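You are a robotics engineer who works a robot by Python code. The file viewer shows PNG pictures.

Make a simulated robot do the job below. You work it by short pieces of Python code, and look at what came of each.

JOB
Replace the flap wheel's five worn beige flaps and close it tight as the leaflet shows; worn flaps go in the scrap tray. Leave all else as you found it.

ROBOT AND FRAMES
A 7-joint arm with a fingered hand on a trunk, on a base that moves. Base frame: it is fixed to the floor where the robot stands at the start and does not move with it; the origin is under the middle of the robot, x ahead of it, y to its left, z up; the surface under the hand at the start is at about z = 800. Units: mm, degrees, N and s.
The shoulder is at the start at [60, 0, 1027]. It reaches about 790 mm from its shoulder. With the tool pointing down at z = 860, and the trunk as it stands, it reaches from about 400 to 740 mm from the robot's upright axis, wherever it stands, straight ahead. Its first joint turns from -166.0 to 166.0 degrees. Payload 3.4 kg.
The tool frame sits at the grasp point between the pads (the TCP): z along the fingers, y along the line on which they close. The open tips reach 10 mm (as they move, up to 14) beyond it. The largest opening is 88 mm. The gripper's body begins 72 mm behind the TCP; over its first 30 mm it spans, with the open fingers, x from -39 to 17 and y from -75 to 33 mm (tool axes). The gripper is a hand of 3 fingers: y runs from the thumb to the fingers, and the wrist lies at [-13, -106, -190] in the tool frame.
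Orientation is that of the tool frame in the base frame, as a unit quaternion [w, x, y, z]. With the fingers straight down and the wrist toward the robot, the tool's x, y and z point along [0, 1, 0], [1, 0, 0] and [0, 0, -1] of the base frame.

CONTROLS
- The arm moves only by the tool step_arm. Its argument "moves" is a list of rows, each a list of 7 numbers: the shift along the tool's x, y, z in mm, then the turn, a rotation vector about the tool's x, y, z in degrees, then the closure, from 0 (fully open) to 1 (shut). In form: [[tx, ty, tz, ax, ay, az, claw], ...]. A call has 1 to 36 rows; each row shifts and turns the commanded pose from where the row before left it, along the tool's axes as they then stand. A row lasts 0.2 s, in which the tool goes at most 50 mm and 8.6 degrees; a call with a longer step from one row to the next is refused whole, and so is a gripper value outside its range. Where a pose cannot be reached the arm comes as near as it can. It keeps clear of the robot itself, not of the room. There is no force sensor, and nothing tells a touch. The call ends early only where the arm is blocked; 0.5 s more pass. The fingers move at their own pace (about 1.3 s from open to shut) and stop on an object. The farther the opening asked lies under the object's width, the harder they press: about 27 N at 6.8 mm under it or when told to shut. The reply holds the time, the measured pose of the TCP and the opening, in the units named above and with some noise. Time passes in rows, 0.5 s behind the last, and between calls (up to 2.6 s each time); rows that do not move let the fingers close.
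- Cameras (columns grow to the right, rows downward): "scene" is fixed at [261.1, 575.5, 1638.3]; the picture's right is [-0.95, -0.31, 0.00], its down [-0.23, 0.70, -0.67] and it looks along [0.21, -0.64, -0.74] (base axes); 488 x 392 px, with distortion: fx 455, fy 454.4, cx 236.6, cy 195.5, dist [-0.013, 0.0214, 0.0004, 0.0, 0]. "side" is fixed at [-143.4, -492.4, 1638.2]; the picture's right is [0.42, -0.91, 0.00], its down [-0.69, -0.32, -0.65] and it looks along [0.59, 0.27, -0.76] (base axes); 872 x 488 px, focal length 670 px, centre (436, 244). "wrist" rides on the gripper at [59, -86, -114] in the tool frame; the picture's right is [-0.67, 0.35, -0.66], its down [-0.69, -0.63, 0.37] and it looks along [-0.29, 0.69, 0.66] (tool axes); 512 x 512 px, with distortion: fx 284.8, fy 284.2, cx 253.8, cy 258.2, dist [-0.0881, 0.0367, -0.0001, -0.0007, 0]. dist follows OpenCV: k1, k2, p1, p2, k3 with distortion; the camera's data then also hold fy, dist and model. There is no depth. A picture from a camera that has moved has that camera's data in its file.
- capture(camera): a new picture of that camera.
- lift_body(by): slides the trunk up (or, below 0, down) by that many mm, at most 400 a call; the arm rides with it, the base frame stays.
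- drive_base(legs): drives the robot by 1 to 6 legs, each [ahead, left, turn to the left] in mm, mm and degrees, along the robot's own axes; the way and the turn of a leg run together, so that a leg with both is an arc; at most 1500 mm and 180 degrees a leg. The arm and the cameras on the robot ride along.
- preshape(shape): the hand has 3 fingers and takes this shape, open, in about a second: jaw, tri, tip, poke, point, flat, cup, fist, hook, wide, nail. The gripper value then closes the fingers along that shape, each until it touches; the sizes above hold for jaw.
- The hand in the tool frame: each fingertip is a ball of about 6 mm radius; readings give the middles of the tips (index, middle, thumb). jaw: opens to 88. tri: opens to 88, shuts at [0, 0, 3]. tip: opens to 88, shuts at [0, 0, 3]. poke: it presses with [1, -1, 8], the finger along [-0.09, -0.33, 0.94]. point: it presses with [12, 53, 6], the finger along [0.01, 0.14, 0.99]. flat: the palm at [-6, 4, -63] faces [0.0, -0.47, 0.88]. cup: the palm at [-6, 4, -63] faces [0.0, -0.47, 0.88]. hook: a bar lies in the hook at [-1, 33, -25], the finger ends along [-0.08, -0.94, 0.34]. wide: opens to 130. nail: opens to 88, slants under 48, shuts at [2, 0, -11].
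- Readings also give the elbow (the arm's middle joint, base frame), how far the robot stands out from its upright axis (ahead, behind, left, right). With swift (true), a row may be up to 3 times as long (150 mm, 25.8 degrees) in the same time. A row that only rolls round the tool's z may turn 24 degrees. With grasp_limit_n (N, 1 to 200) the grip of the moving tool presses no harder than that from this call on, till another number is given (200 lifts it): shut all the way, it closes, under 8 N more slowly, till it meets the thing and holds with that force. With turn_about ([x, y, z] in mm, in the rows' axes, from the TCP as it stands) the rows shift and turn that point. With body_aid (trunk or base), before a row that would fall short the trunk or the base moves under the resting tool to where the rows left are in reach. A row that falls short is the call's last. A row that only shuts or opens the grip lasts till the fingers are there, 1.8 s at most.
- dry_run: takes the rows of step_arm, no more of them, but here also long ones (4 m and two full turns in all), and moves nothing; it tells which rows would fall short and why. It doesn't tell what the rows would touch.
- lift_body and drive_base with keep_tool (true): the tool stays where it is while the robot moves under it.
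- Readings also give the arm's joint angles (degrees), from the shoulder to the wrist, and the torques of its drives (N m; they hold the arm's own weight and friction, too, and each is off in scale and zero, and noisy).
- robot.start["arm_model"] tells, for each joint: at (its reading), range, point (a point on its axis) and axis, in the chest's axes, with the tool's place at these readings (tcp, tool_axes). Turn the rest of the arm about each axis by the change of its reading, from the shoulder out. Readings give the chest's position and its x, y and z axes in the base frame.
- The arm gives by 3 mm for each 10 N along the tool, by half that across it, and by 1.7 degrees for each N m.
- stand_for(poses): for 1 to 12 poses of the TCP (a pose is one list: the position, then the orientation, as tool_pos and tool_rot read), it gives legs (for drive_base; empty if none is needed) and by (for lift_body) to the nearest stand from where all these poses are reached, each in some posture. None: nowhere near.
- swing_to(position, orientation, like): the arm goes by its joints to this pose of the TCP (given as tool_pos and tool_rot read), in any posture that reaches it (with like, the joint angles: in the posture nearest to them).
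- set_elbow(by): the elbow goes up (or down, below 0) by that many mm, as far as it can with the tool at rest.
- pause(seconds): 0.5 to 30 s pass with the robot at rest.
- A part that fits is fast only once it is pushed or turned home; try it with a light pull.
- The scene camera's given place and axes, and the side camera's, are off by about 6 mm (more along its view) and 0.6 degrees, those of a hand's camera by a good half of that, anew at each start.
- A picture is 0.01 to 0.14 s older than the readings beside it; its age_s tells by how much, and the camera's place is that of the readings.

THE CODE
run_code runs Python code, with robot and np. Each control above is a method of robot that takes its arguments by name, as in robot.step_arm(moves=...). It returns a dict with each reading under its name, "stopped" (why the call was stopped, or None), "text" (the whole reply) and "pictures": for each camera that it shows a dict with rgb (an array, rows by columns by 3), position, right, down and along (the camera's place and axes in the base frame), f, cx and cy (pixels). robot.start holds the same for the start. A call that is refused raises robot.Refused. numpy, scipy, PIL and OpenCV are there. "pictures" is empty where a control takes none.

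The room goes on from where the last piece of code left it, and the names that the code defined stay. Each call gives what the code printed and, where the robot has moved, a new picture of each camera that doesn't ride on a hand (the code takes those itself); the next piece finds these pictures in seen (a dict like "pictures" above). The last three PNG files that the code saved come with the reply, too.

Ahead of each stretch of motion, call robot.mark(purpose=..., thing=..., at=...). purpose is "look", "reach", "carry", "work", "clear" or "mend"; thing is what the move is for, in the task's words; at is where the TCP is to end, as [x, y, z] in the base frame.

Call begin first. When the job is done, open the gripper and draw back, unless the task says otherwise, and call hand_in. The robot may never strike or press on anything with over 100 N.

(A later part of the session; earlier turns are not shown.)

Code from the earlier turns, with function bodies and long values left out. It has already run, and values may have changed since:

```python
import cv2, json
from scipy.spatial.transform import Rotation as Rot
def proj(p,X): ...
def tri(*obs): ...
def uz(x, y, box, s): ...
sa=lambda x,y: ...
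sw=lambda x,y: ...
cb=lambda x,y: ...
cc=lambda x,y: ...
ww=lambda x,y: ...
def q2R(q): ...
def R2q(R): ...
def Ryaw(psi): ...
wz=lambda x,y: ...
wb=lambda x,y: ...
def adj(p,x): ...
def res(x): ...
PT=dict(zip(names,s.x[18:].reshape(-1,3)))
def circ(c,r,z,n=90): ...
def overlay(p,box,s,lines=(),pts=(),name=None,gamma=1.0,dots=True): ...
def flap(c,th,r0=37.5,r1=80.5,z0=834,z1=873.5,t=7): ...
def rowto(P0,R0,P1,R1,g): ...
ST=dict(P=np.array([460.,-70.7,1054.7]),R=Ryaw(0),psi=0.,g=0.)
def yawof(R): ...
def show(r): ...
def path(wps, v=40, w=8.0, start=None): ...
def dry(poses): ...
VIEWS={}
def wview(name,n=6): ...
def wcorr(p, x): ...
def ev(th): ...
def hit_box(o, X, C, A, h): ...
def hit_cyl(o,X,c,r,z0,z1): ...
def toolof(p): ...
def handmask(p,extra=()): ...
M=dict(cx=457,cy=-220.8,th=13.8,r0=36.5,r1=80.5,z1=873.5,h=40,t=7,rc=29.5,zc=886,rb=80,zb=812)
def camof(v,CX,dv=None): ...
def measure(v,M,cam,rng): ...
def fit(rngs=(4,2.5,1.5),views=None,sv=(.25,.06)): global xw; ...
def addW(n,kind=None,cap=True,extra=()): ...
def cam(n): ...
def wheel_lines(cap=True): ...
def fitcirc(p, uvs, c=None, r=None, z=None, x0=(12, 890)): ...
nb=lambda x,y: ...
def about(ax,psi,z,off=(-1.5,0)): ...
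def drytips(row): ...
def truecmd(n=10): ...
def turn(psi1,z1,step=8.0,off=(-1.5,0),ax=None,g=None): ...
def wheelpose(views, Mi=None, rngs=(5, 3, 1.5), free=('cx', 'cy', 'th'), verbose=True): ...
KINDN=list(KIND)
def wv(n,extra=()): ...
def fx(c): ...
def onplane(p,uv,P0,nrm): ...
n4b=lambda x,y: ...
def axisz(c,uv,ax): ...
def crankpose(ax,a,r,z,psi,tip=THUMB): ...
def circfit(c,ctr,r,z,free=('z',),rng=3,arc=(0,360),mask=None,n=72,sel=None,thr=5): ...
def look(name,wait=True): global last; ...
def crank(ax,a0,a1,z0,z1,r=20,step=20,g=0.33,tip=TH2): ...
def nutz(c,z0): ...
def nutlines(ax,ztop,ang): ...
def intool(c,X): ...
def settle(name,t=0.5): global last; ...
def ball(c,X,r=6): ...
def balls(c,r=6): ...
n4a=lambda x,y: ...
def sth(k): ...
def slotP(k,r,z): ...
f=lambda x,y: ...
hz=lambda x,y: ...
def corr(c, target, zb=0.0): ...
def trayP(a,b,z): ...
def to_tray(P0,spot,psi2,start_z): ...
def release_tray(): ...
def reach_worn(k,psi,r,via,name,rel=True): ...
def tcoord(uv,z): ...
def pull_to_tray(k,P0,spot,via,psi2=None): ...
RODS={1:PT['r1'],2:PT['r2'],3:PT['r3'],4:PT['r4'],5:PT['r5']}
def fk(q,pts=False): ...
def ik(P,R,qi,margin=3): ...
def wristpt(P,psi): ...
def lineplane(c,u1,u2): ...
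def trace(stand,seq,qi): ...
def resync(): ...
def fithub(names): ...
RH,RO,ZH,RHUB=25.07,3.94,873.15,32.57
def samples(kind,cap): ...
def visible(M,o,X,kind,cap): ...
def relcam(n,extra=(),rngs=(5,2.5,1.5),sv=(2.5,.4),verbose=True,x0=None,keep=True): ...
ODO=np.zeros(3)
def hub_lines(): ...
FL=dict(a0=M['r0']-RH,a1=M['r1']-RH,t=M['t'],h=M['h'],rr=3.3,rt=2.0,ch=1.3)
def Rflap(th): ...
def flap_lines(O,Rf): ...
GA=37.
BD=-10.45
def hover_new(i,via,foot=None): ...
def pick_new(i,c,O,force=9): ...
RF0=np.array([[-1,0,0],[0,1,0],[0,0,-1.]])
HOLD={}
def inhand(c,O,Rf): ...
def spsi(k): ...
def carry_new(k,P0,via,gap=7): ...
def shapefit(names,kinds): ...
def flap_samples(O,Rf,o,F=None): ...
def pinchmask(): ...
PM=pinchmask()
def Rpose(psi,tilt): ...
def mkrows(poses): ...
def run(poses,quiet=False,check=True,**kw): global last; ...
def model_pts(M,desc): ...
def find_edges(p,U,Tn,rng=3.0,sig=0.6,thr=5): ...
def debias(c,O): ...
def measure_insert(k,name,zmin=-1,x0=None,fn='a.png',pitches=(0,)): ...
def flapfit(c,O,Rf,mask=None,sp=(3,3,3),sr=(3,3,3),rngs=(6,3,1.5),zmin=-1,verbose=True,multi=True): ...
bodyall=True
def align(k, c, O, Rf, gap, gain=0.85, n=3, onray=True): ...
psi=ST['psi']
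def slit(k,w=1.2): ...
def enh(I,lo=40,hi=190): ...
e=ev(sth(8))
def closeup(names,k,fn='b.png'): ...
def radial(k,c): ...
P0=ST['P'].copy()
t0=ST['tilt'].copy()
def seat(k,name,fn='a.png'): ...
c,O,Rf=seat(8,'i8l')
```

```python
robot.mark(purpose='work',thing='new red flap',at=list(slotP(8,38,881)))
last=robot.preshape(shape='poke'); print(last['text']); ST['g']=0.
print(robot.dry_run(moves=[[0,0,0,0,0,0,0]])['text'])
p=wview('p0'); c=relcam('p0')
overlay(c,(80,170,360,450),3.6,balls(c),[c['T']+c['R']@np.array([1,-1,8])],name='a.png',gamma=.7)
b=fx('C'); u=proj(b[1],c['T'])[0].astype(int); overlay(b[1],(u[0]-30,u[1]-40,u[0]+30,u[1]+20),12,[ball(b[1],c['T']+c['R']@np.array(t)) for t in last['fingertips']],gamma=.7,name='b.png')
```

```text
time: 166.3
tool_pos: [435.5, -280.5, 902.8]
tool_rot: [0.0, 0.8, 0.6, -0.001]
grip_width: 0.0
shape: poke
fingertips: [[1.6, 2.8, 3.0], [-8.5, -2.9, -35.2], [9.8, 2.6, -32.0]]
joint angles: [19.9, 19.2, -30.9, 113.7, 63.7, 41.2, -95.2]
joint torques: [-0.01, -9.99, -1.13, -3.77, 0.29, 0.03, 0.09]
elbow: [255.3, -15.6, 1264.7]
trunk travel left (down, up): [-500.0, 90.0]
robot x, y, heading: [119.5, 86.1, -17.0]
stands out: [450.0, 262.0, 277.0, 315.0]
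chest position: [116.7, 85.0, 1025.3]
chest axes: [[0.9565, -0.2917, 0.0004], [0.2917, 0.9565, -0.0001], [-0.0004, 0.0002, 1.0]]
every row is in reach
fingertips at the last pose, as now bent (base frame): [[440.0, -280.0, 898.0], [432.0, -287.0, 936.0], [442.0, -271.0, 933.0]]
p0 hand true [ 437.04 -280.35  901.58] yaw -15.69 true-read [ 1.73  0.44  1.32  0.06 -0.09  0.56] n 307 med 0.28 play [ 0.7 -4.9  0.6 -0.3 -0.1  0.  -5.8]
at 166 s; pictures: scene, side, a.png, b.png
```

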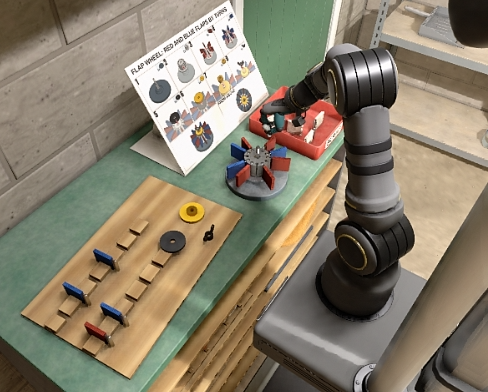

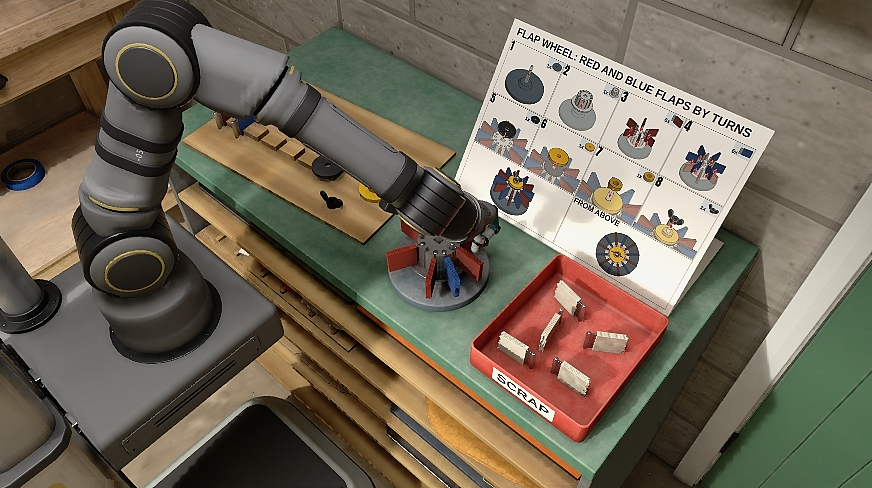

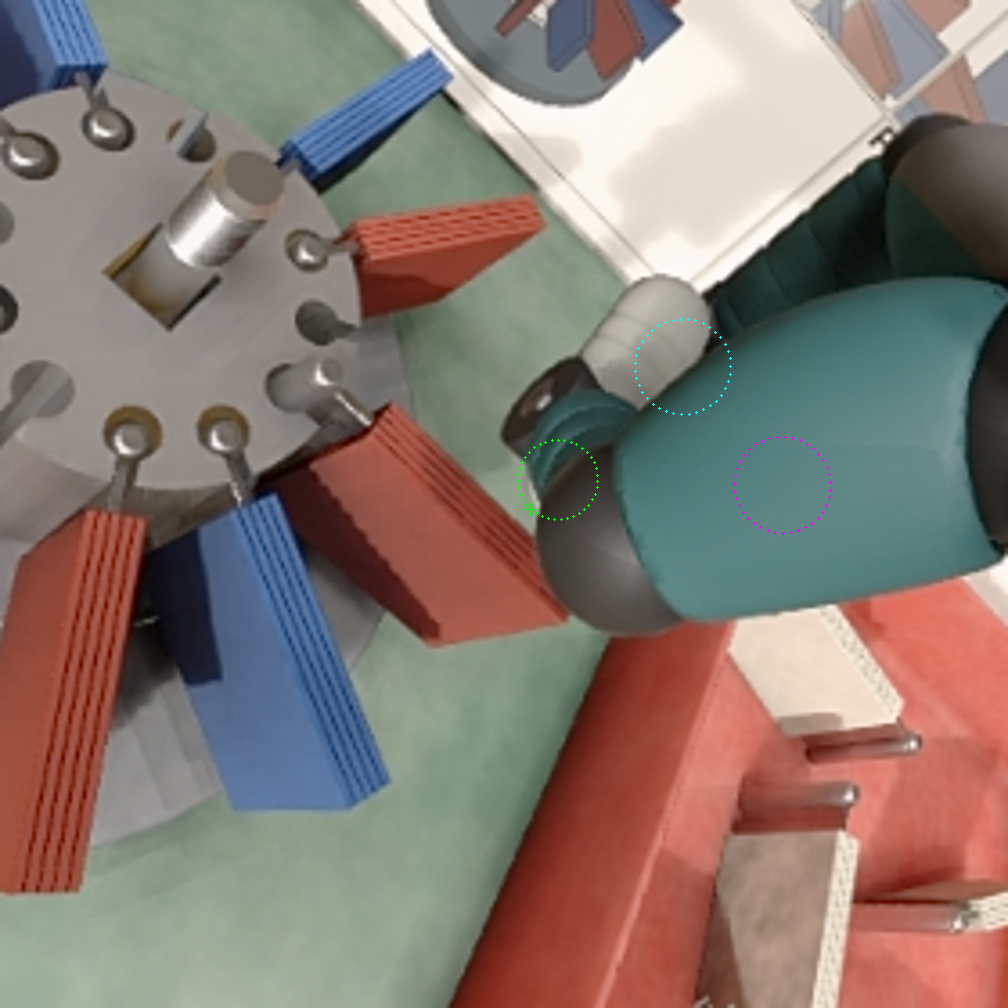

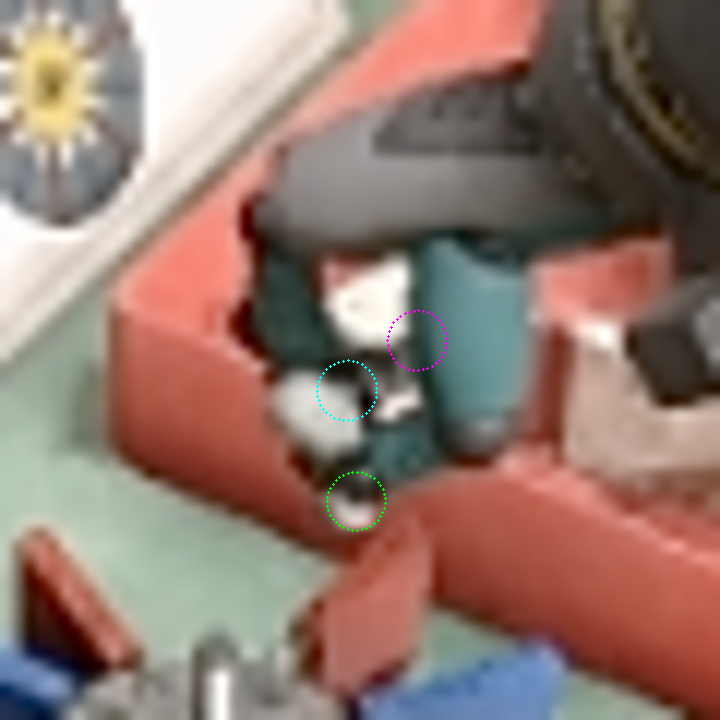

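```python
PK=np.array([1.3,1.0,8.5])
def press_pose(k,psi,z,r=39.5): return slotP(k,r,z)-Ryaw(psi)@PK
err=c['T']-ST['P']; psi=ST['psi']
pp=lambda z:press_pose(8,psi,z)-err
run([(.5*(ST['P']+pp(890)),psi,0.),(pp(888),psi,0.)]+[(pp(z),psi,0.) for z in(884.5,882,879.5,877,874.5,872.3,871.3)])
p=look('p1'); c=relcam('p1',extra=[[(215,265),(300,240),(300,370),(225,360)]]); print('tip z',(c['T']+c['R']@PK)[2]); radial(8,c)
overlay(c,(130,215,280,365),7,flap_lines(slotP(8,RH,872.8-FL['h']),Rflap(sth(8)))[:2],name='a.png',gamma=.7)
```

```text
t 168.7 pos [ 441.  -259.3  882.1] err [-0.7  -1.62  2.88] rot err [-0.05 -0.32 -0.1 ] psi -16.2 w 0.0 stopped None
  tips [[2.2, -0.4, 2.6], [-8.2, -3.1, -40.5], [4.7, -1.5, -35.4]] q [19.2, 18.4, -28.6, 118.6, 68.4, 36.9, -99.6] tau [0.04, -4.49, -0.45, -0.54, -0.45, -0.02, -0.08]
p1 hand true [ 443.02 -258.51  883.73] yaw -15.52 true-read [ 1.73  1.38  1.41 -0.65  0.13  0.73] n 303 med 0.34 play [ 0.8 -4.9  0.5 -0.6 -0.4  0.1 -5.5]
tip z 875.2189622072067
TCP r 40.38 side 0.42 z 883.73
at 169 s; pictures: scene, side, a.png
```

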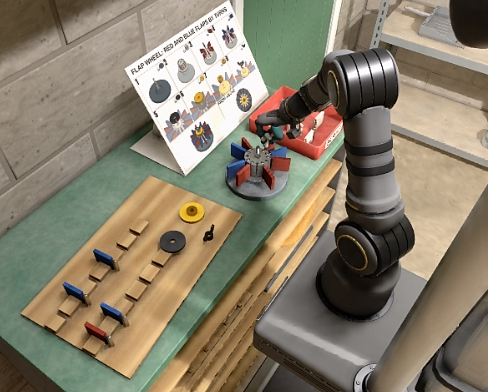

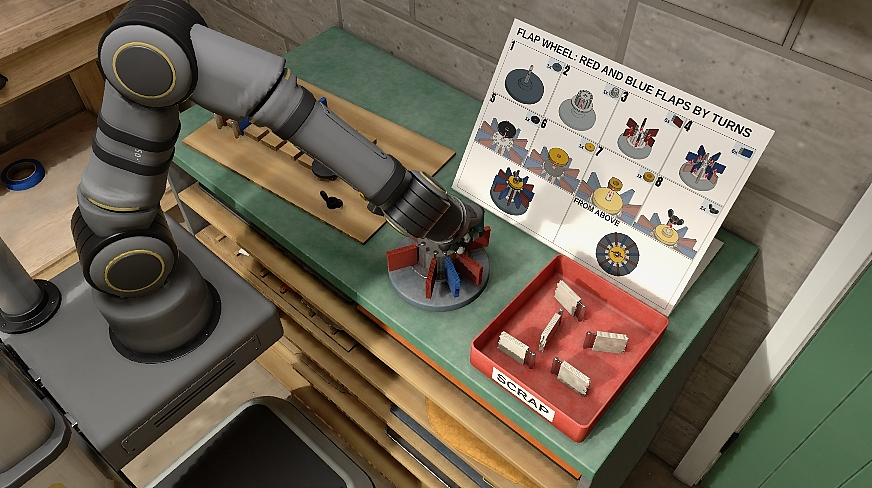

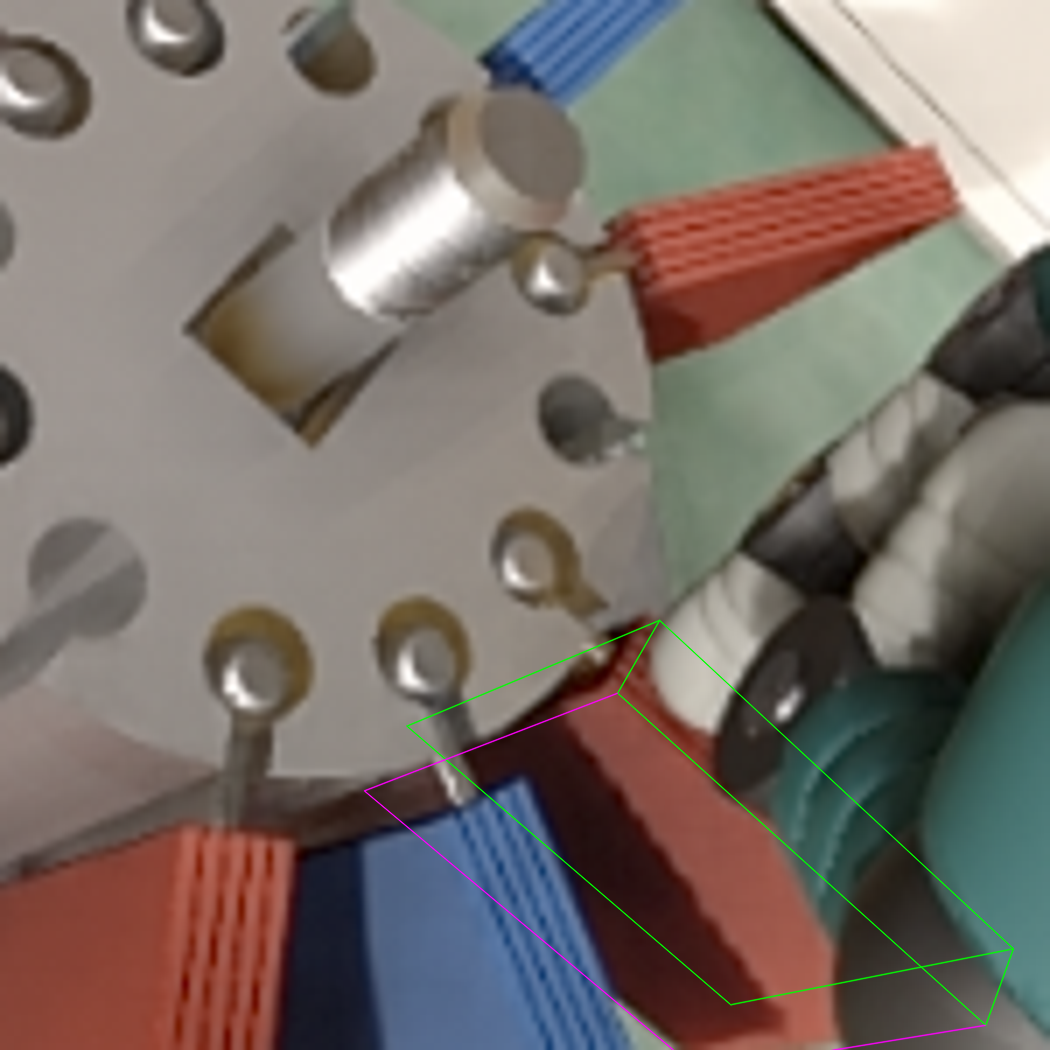

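```python
def constrained(nn,dz0,mask,zmin,free_shape=True):
    cc_=VIEWS[nn]['rel']; e=ev(sth(8)); n=ev(sth(8)+90)
    O,Rf=flapfit(cc_,slotP(8,RH,ZH)+[0,0,-dz0],Rflap(sth(8))@Rot.from_rotvec(np.radians([0,1.2,0])).as_matrix(),mask=mask,sp=(.3,.15,4),sr=(.7,1.5,3),zmin=zmin,rngs=(4,2.2,1.3),verbose=False)
    print(nn,'constrained',(O-slotP(8,RH,ZH))@np.stack([e,n,[0,0,1]],1),'sc',round(flapfit.sc),'in tool',intool(cc_,O),np.degrees(Rot.from_matrix(cc_['R'].T@Rf@RF0.T).as_rotvec()))
    O2,R2=flapfit(cc_,O,Rf,mask=mask,sp=(5,5,5),sr=(4,4,4),zmin=zmin,rngs=(2.2,1.3,1.3),verbose=False,multi=False)
    print(nn,'free       ',(O2-slotP(8,RH,ZH))@np.stack([e,n,[0,0,1]],1),'sc',round(flapfit.sc),'in tool',intool(cc_,O2),np.degrees(Rot.from_matrix(cc_['R'].T@R2@RF0.T).as_rotvec()))
    return cc_,O,Rf
m2=PM.copy(); cv2.fillPoly(m2,[np.array([(140,300),(178,296),(200,350),(140,380)])],1)
cj,Oj,Rj=constrained('i8j',25,m2,32); overlay(cj,(150,235,270,360),9,flap_lines(Oj,Rj),name='a.png',gamma=.7)
m3=np.zeros((512,512),np.uint8); cv2.fillPoly(m3,[np.array([(224,290),(300,260),(300,380),(232,345)]),np.array([(130,310),(158,305),(180,360),(130,380)])],1)
cp,Op,Rp=constrained('p0',30,m3,45); overlay(cp,(140,255,250,360),10,flap_lines(Op,Rp),name='b.png',gamma=.7)
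```

```text
i8j constrained [ -0.38   0.07 -27.49] sc 30 in tool [38.61 -2.28 31.25] [ 1.37  2.54 -0.65]
i8j free        [  0.02   2.37 -28.95] sc 34 in tool [38.23  0.01 32.76] [0.93 2.64 1.21]
p0 constrained [ -0.67   0.1  -28.87] sc 34 in tool [38.61 -0.43 57.31] [-0.07  1.87  0.29]
p0 free        [ -1.44   0.05 -26.99] sc 46 in tool [39.38 -0.47 55.42] [-0.79  2.52  0.96]
at 169 s; pictures: a.png, b.png
```

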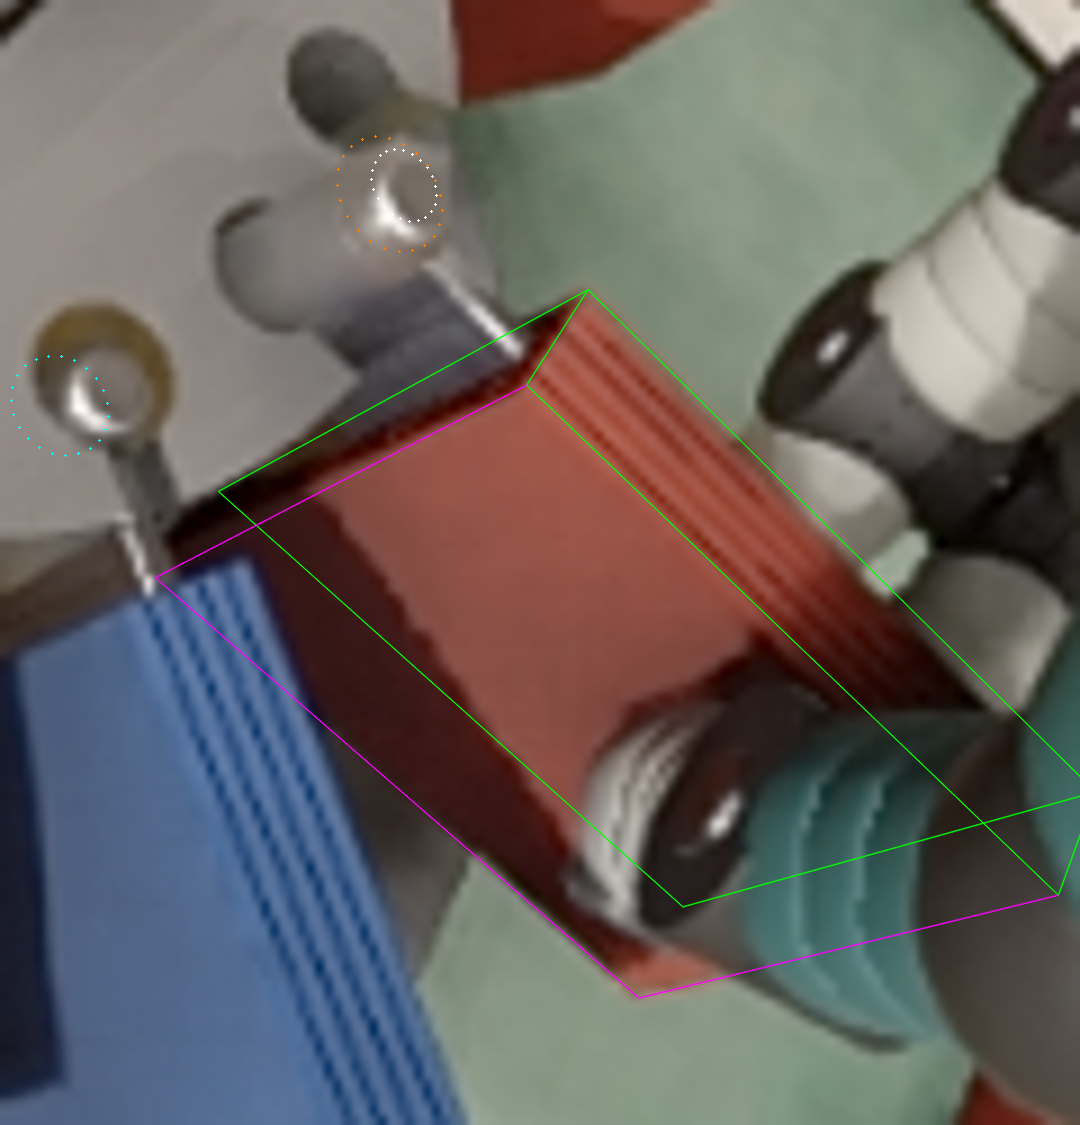

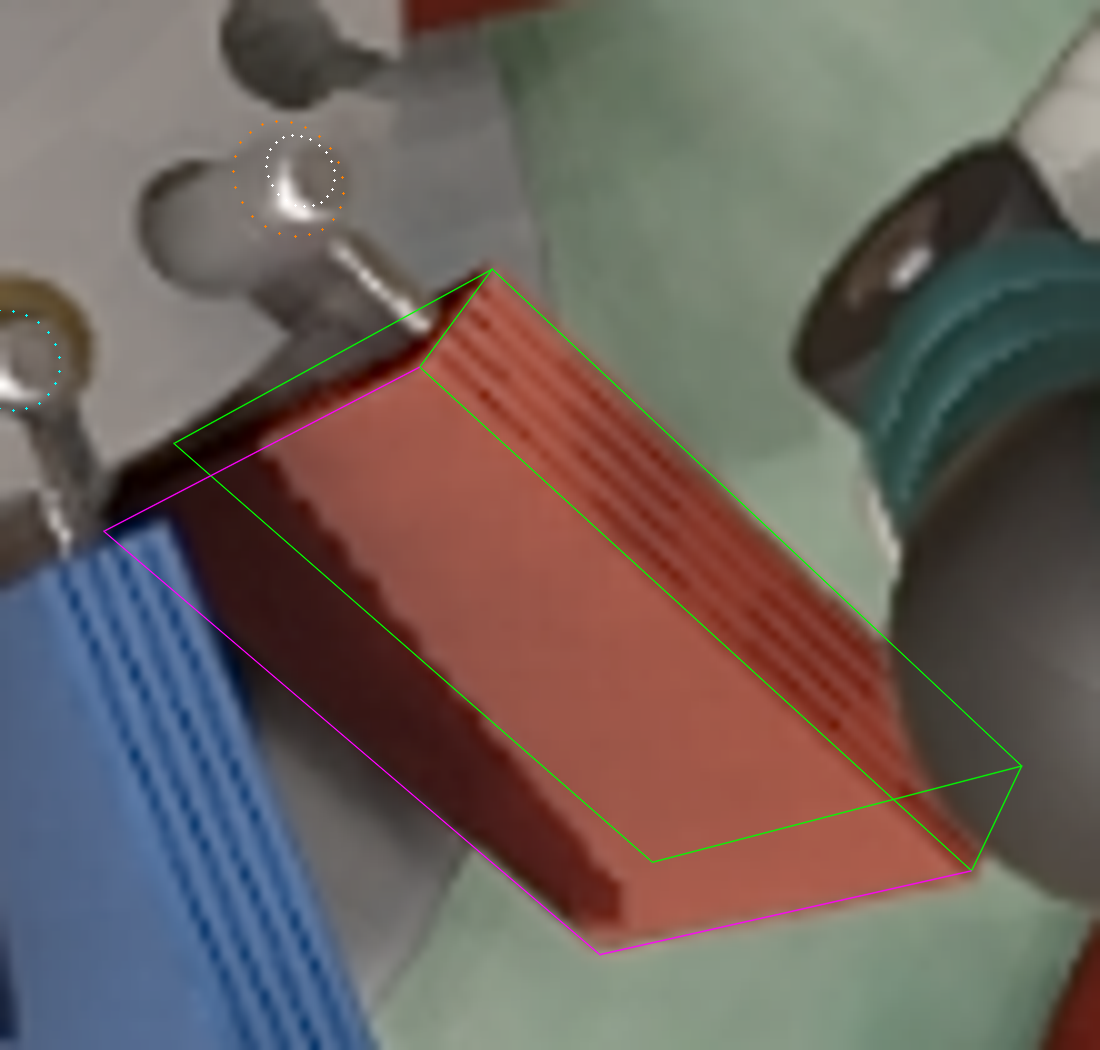

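```python
INIT={'i8b':([35.5,-2,34],[2.4,-3,.8],-1),'i8c':([38.8,-2.8,29],[2.8,4.2,0],-1),'i8d':([36.8,-2,33],[.2,-1.5,.5],-1),'i8e':([36.8,-2,33],[.3,-1,.5],6),'i8f':([38.6,-2,28],[.3,7,-.5],14),'i8g':([38.3,-2,29],[1,6,-.3],14),'i8h':([38.2,-2,31],[2,2.8,1],14),'i8i':([39.6,-1,29],[.6,5.5,1.5],20),'i8j':([38.4,-1.5,31],[1,2.5,.5],32)}
def testseq():
    e=ev(sth(8)); n=ev(sth(8)+90)
    for nn,(o,r,zm) in INIT.items():
        cc_=VIEWS[nn]['rel']
        O,Rf=flapfit(cc_,cc_['T']+cc_['R']@np.array(o,float),cc_['R']@Rot.from_rotvec(np.radians(r)).as_matrix()@RF0,mask=m2 if nn=='i8j' else PM,sp=(3,3,3),sr=(3,3,3),zmin=zm,rngs=(3,2,1.3),verbose=False,multi=False)
        at=O+Rf[:,2]*max(0,ZH-O[2])/Rf[2,2]-slotP(8,RH,ZH)
        print(nn,'sc',round(flapfit.sc),'rad %.2f side %.2f h %.2f'%(at@e,at@n,O[2]-ZH),intool(cc_,O),np.degrees(Rot.from_matrix(cc_['R'].T@Rf@RF0.T).as_rotvec()))
for dims in[(11.05,55.7,39.0,7.85),(11.05,55.2,38.6,7.8)]:
    FL.update(zip(['a0','a1','h','t'],dims)); print(dims); testseq()
```

```text
(11.05, 55.7, 39.0, 7.85)
i8b sc 50 rad -1.01 side -1.52 h 4.60 [35.83 -2.5  33.06] [ 2.25 -2.81  0.74]
i8c sc 53 rad -3.19 side -3.28 h 0.70 [39.12 -3.28 27.76] [ 2.31  4.87 -0.37]
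i8d sc 46 rad -0.70 side -1.83 h 3.06 [37.08 -2.12 31.92] [-0.42 -0.74  0.21]
i8e sc 44 rad -0.56 side 0.95 h -1.24 [37.24 -1.98 31.86] [0.31 0.04 0.22]
i8f sc 43 rad -0.11 side 1.14 h -3.10 [39.23 -1.56 26.95] [-0.04  8.24 -0.86]
i8g sc 43 rad -0.01 side 1.36 h -3.46 [39.12 -1.53 28.24] [ 0.53  7.12 -0.75]
i8h sc 45 rad 0.58 side 1.04 h -4.69 [39.19 -1.64 29.53] [1.25 4.19 1.1 ]
i8i sc 41 rad 1.04 side 0.91 h -12.63 [40.01 -0.74 27.93] [0.38 6.53 1.39]
i8j sc 32 rad 0.85 side 1.67 h -27.27 [38.19 -0.81 31.06] [1.17 3.27 0.96]
(11.05, 55.2, 38.6, 7.8)
i8b sc 48 rad -1.02 side -2.04 h 5.45 [35.88 -2.98 32.19] [ 2.42 -2.98  0.89]
i8c sc 51 rad -3.19 side -3.86 h 1.58 [39.16 -3.82 26.86] [ 2.53  4.72 -0.3 ]
i8d sc 43 rad -0.64 side -2.16 h 3.75 [37.04 -2.43 31.21] [ 0.42 -0.83  0.51]
i8e sc 42 rad -0.56 side 0.56 h -0.48 [37.24 -2.37 31.09] [ 0.52 -0.15  0.43]
i8f sc 43 rad -0.14 side 0.77 h -2.48 [39.16 -1.94 26.32] [ 0.19  8.05 -0.74]
i8g sc 43 rad -0.02 side 0.99 h -2.85 [39.04 -1.91 27.62] [ 0.77  6.92 -0.63]
i8h sc 43 rad 0.62 side 0.73 h -4.14 [39.09 -1.96 28.97] [1.56 3.96 1.28]
i8i sc 40 rad 0.92 side 0.51 h -11.83 [40.02 -1.18 27.12] [0.59 6.38 1.55]
i8j sc 32 rad 0.83 side 1.50 h -26.75 [38.07 -1.11 30.55] [1.48 3.   1.13]
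at 169 s; pictures: none, as the robot has not moved
```

```python
FL.update(a0=11.05,a1=55.7,h=39.0,t=7.85); DB=0.5
KINDN[8]='r'; M['d8']=0.
P0=ST['P'].copy(); psi=ST['psi']
robot.mark(purpose='clear',thing='new red flap',at=list(P0+[0,0,55]))
run([(P0+[0,0,z],psi,0.) for z in(5,16,34,55)],quiet=True)
p=look('p2'); c=relcam('p2',extra=[[(215,265),(300,240),(300,370),(225,360)]]); overlay(c,(40,170,300,430),4,wheel_lines(False),name='c.png',gamma=.7)
last=robot.preshape(shape='jaw'); ST['g']=0.
def hover_new(i,via,foot=None):
    foot=np.r_[RODS[i][:2],806.] if foot is None else foot
    tg=foot+GA*ev(BD)+[0,0,60]; psi=BD+90
    robot.mark(purpose='reach',thing='new %s flap'%('red' if i in(1,5) else 'blue'),at=list(tg-[0,0,27]))
    run(path(via+[(tg+[-3,-8,26],psi-1,.8,30),(tg,psi,.8,16)],v=42))
    p=look('b%da'%i); c=cam('b%da'%i); c['T'],c['R']=toolof(p)
    global bodyall; bodyall=False
    O,Rf=flapfit(c,foot,Rflap(BD),mask=handmask(p),sp=(4,4,.7),sr=(.7,.7,2),zmin=14)
    bodyall=True
    print('foot in tool',intool(c,O)); overlay(c,(90,220,290,420),5,flap_lines(O,Rf)+balls(c),name='a.png',gamma=.8); return c,O,Rf
RODS[5]=RODS[1][:2]+4*45.6*ev(BD+90)[:2]; print(RODS[5],PT['r5'],PT['r4'],PT['r3'],PT['r2'])
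c,O,Rf=hover_new(5,[((500,-60,950),25,.7)])
```

```text
p2 hand true [ 440.48 -258.37  935.47] yaw -15.42 true-read [ 0.91  0.09  0.37 -0.07 -0.1   0.75] n 365 med 0.29 play [ 0.6 -4.9  0.5 -0.4 -0.1 -0.2 -0.  -5.7]
[585.68 299.17] [587.27 300.11 843.3 ] [579.04 254.53 842.35] [670.66 237.25 844.53] [654.8  147.   844.45]
t 175.5 pos [621.5 290.5 865.3] err [-0.57 -1.96 -0.7 ] rot err [0.02 0.23 0.12] psi 79.5 w 15.9 stopped None
  tips [[4.7, 14.4, 3.5], [-8.9, 15.1, 3.9], [-0.1, -16.0, 3.7]] q [-27.3, 37.7, 5.6, 88.8, 43.9, 45.9, -94.6] tau [0.54, -14.61, 0.91, -3.46, 0.46, -0.01, 0.0]
flap foot [585.62 301.81 805.96] dir -10.11 lean [-0.1   0.04] n 25 med 0.16
foot in tool [36.4   4.1  59.43]
at 175 s; pictures: scene, side, c.png, a.png
```

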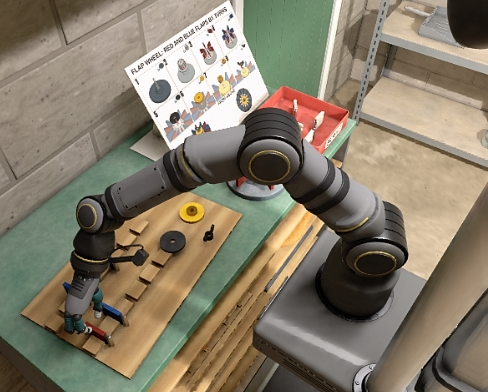

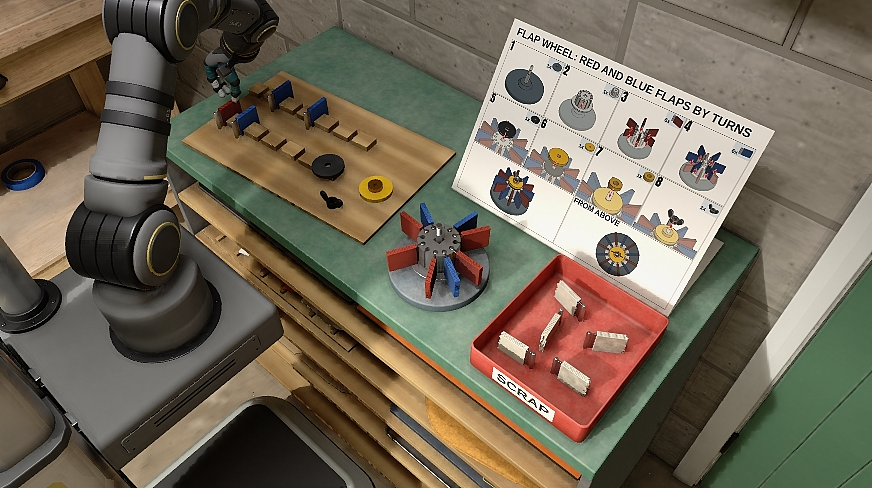

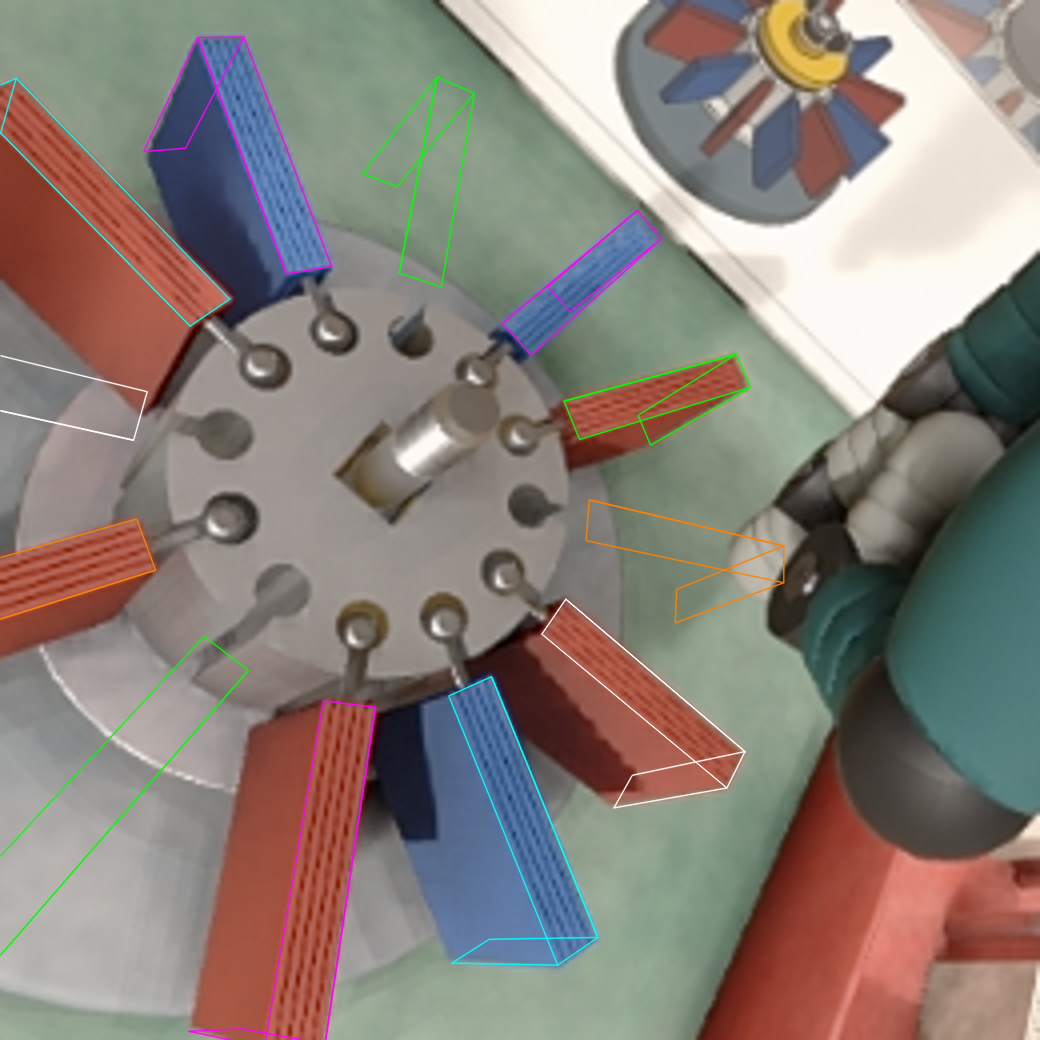

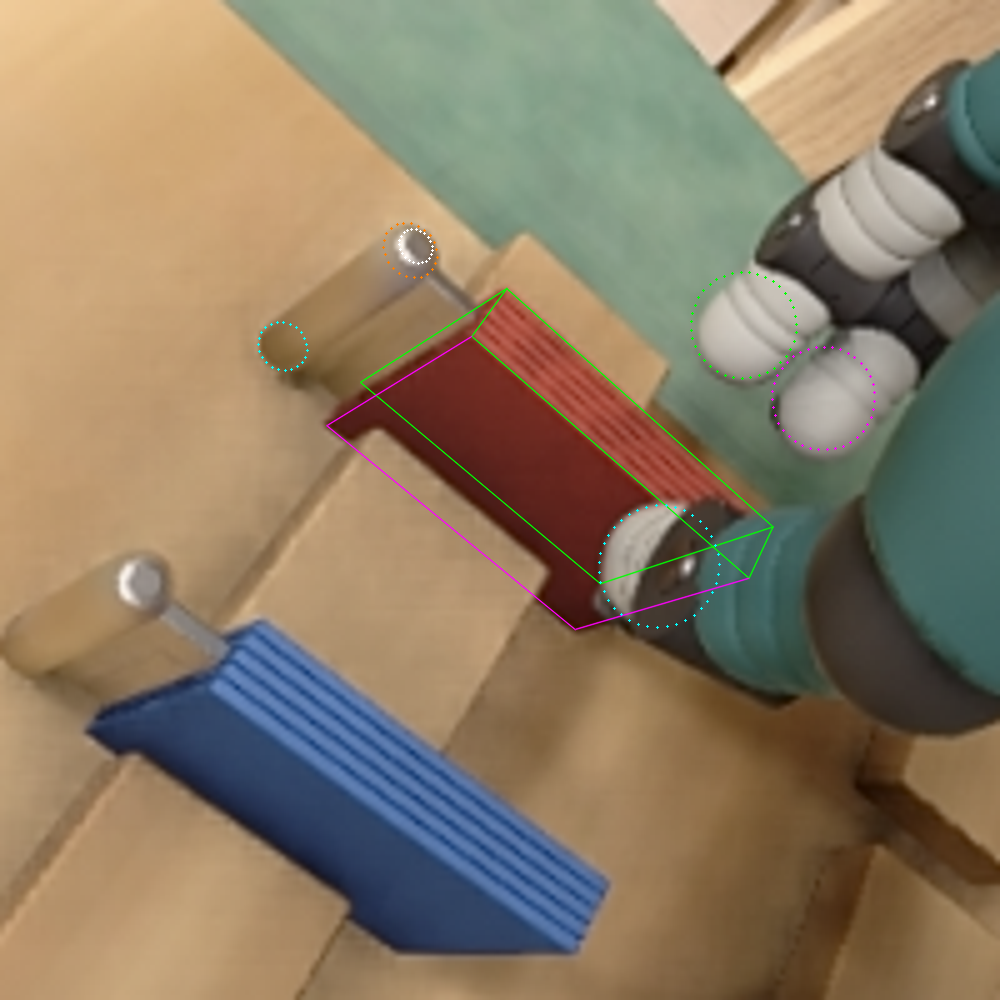

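```python
import inspect
p=look('f5b'); cc=cam('f5b')
print(c['T'],O,intool(c,O))
overlay(cc,(0,0,512,512),2,flap_lines(O,Rf),name='a.png',gamma=.7)
```

```text
[620.85 291.27 865.3 ] [585.62 301.81 805.96] [36.4   4.1  59.43]
at 175 s; pictures: a.png
```

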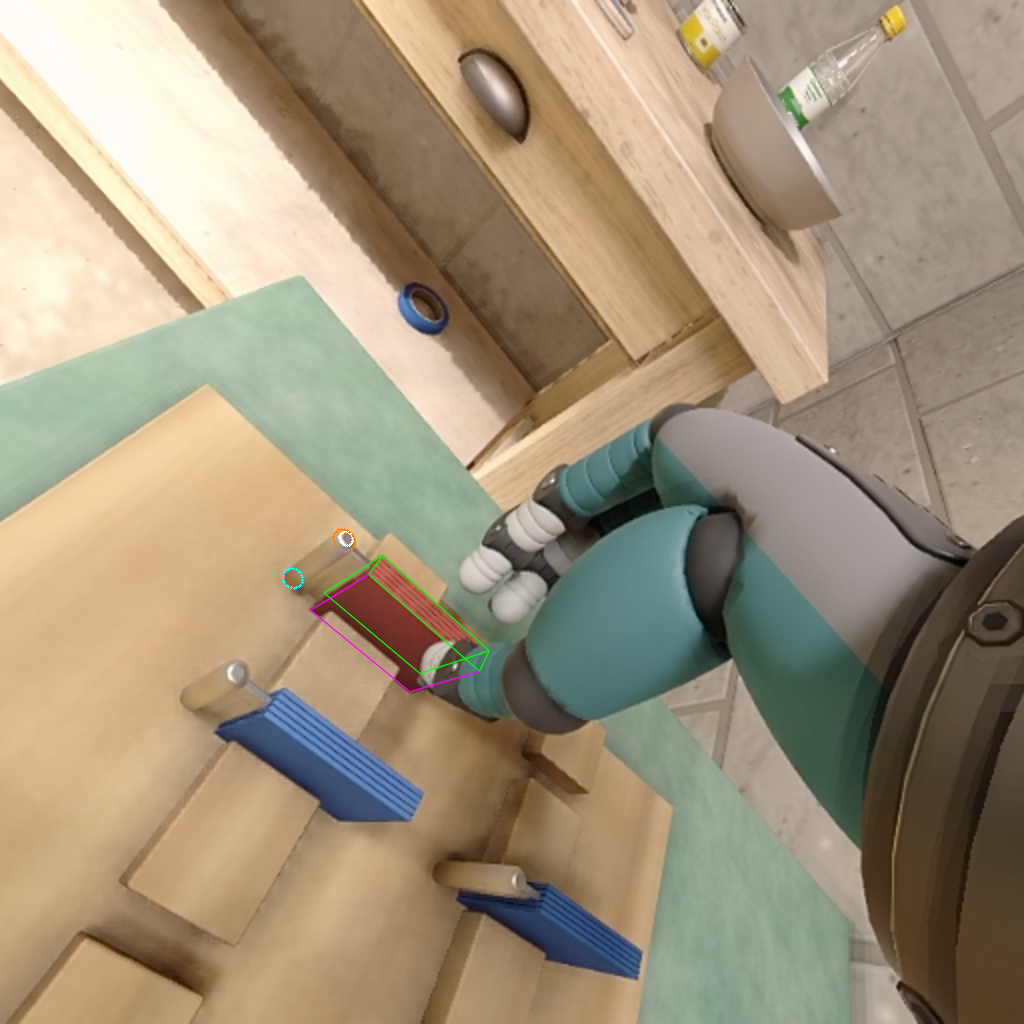

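```python
def down_new(i,c,O,gy=.9):
    psi=ST['psi']; d=intool(c,O); tg=ST['P']+ST['R']@np.array([.8*(d[0]-GA),gy*(d[1]+1.3),d[2]-33.0+.7]); z0=ST['P'][2]
    assert np.linalg.norm((tg-ST['P'])[:2])<8
    run([(np.r_[tg[:2],z],psi,.8) for z in[z0-3,z0-11,z0-20,tg[2]+2,tg[2]]])
    p=look('b%db'%i); c=cam('b%db'%i); c['T'],c['R']=toolof(p)
    global bodyall; bodyall=False
    O,Rf=flapfit(c,O,Rflap(BD),mask=handmask(p),sp=(2,2,1),sr=(.7,.7,1),zmin=14); d=intool(c,O); print('foot in tool',d)
    bodyall=True
    overlay(c,(120,220,290,390),6,flap_lines(O,Rf)+balls(c),name='a.png',gamma=.8)
    return c,O,Rf
def grip_new(i,c,O,force=9):
    psi=ST['psi']; d=intool(c,O); assert abs(d[1]+1.3)<3.5
    P0=ST['P']+ST['R']@np.array([0,.8*(d[1]+1.3),0])
    run([(P0,psi,.88),(P0,psi,1.),(P0,psi,1.),(P0,psi,1.)],grasp_limit_n=force)
    p=look('b%dc'%i); c=cam('b%dc'%i); c['T'],c['R']=toolof(p)
    global bodyall; bodyall=False
    O,Rf=flapfit(c,O,Rflap(BD),mask=handmask(p),sp=(2,2,1),sr=(2,1,1),zmin=14); inhand(c,O,Rf); bodyall=True
    overlay(c,(120,220,290,390),6,flap_lines(O,Rf)+balls(c),name='b.png',gamma=.8)
    return P0
c,O,Rf=down_new(5,c,O)
```

```text
t 176.8 pos [623.1 296.9 837.8] err [-0.32 -0.26 -1.07] rot err [0.02 0.23 0.12] psi 79.5 w 15.9 stopped None
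  tips [[4.7, 14.4, 3.5], [-8.9, 15.1, 3.9], [-0.1, -16.0, 3.7]] q [-27.1, 41.7, 6.8, 88.0, 44.8, 42.9, -96.6] tau [-0.4, -14.38, 1.1, -3.86, 0.37, 0.0, 0.06]
flap foot [586.81 301.43 805.64] dir -10.36 lean [-0.02  0.02] n 19 med 0.1
foot in tool [37.35 -1.95 31.34]
at 177 s; pictures: scene, side, a.png
```

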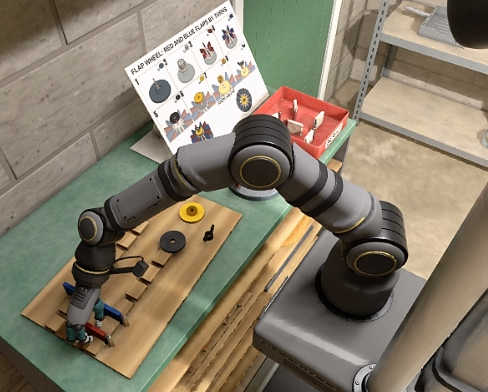

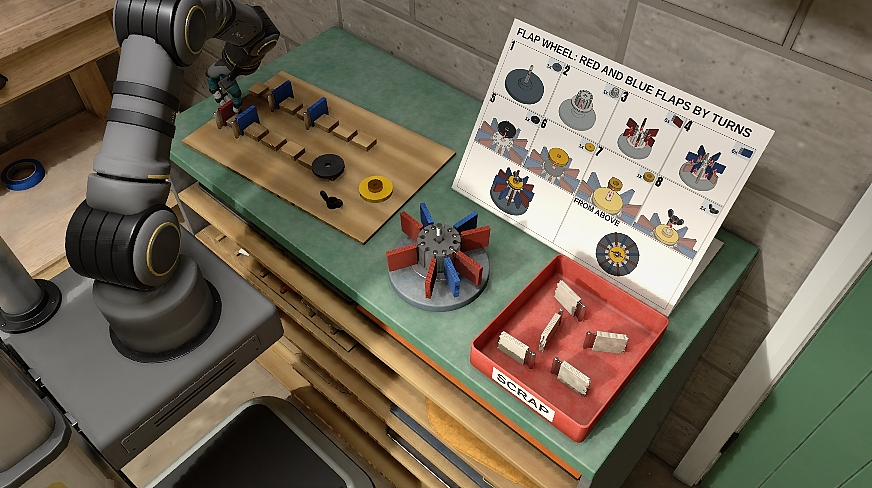

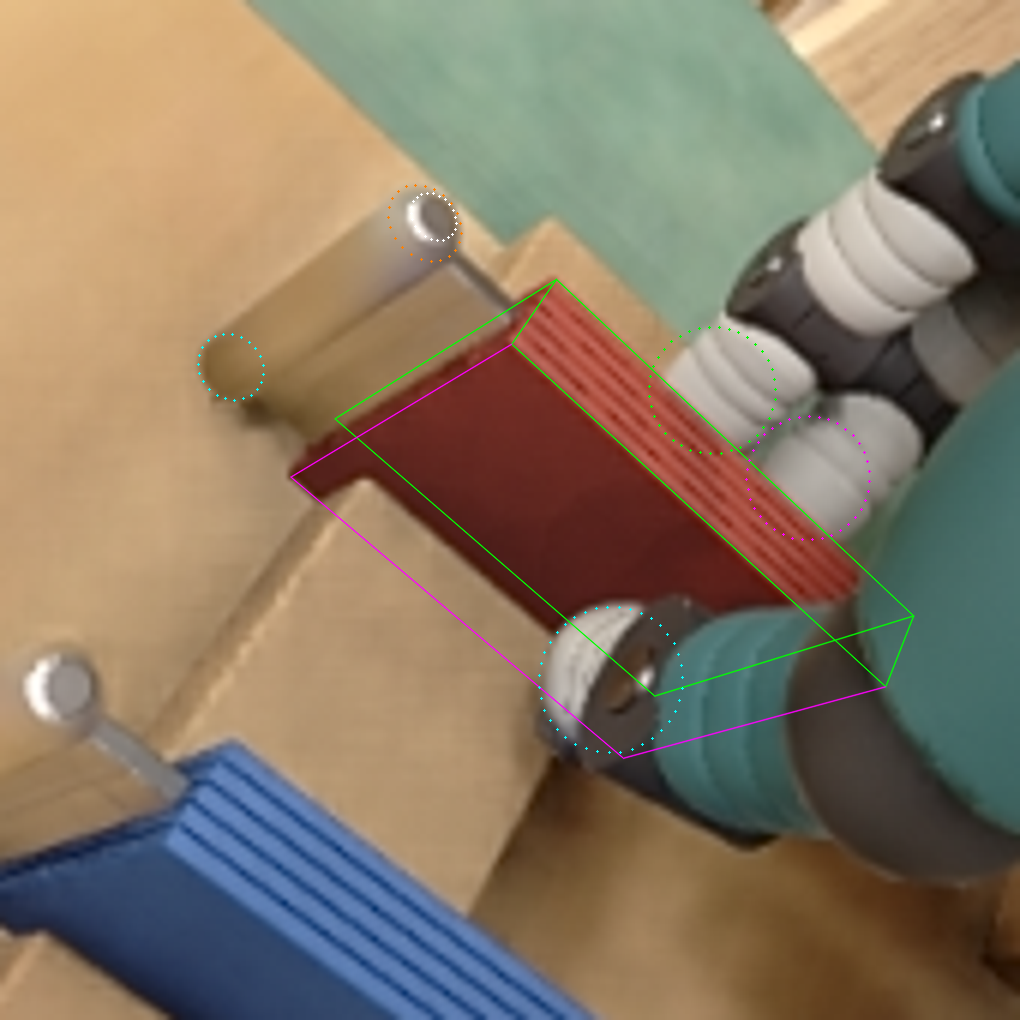

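```python
P0=grip_new(5,c,O)
print(spsi(0), ODO, slotP(0,RH,ZH), slotP(0,62,880))
def dry(poses):
    rows=mkrows(poses); return robot.dry_run(moves=rows)['text']
k=0; psi=spsi(0); tg=slotP(k,RH,ZH+7)-Ryaw(psi)@HOLD['O']-ODO
print(tg)
print(dry([(P0+[0,0,60],ST['psi'],1),(np.r_[tg[:2],950],psi,1),(tg,psi,1),(tg-[0,0,46],psi,1)]))
print(dry([(P0+[0,0,60],ST['psi'],1),(np.r_[tg[:2],950],psi+5,1),(tg,psi+5,1),(tg-[0,0,46],psi+5,1)]))
```

```text
t 178.1 pos [624.  296.  838.6] err [ 0.67 -0.65 -0.27] rot err [0.02 0.23 0.12] psi 79.5 w 9.3 stopped None
  tips [[5.6, 6.4, 3.4], [-9.0, 9.2, 2.2], [-0.1, -9.9, 0.9]] q [-27.0, 41.5, 6.9, 88.2, 44.8, 43.0, -96.7] tau [-0.02, -14.44, 1.0, -3.67, 0.31, 0.14, 0.08]
flap foot [586.87 302.42 805.61] dir -10.27 lean [-0.41  0.69] n 16 med 0.32
in hand: foot [36.75  0.43 33.6 ] turn about tool xyz [ 0.58 -0.67 -0.03]
104.13999999999999 [0. 0. 0.] [ 477.96 -213.43  873.15] [ 513.77 -204.4   880.  ]
[ 513.71 -204.87  913.75]
every row is in reach
fingertips at the last pose, as now bent (base frame): [[507.0, -200.0, 865.0], [520.0, -195.0, 866.0], [515.0, -214.0, 867.0]]
every row is in reach
fingertips at the last pose, as now bent (base frame): [[506.0, -201.0, 865.0], [519.0, -194.0, 866.0], [516.0, -214.0, 867.0]]
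at 178 s; pictures: scene, side, b.png
```

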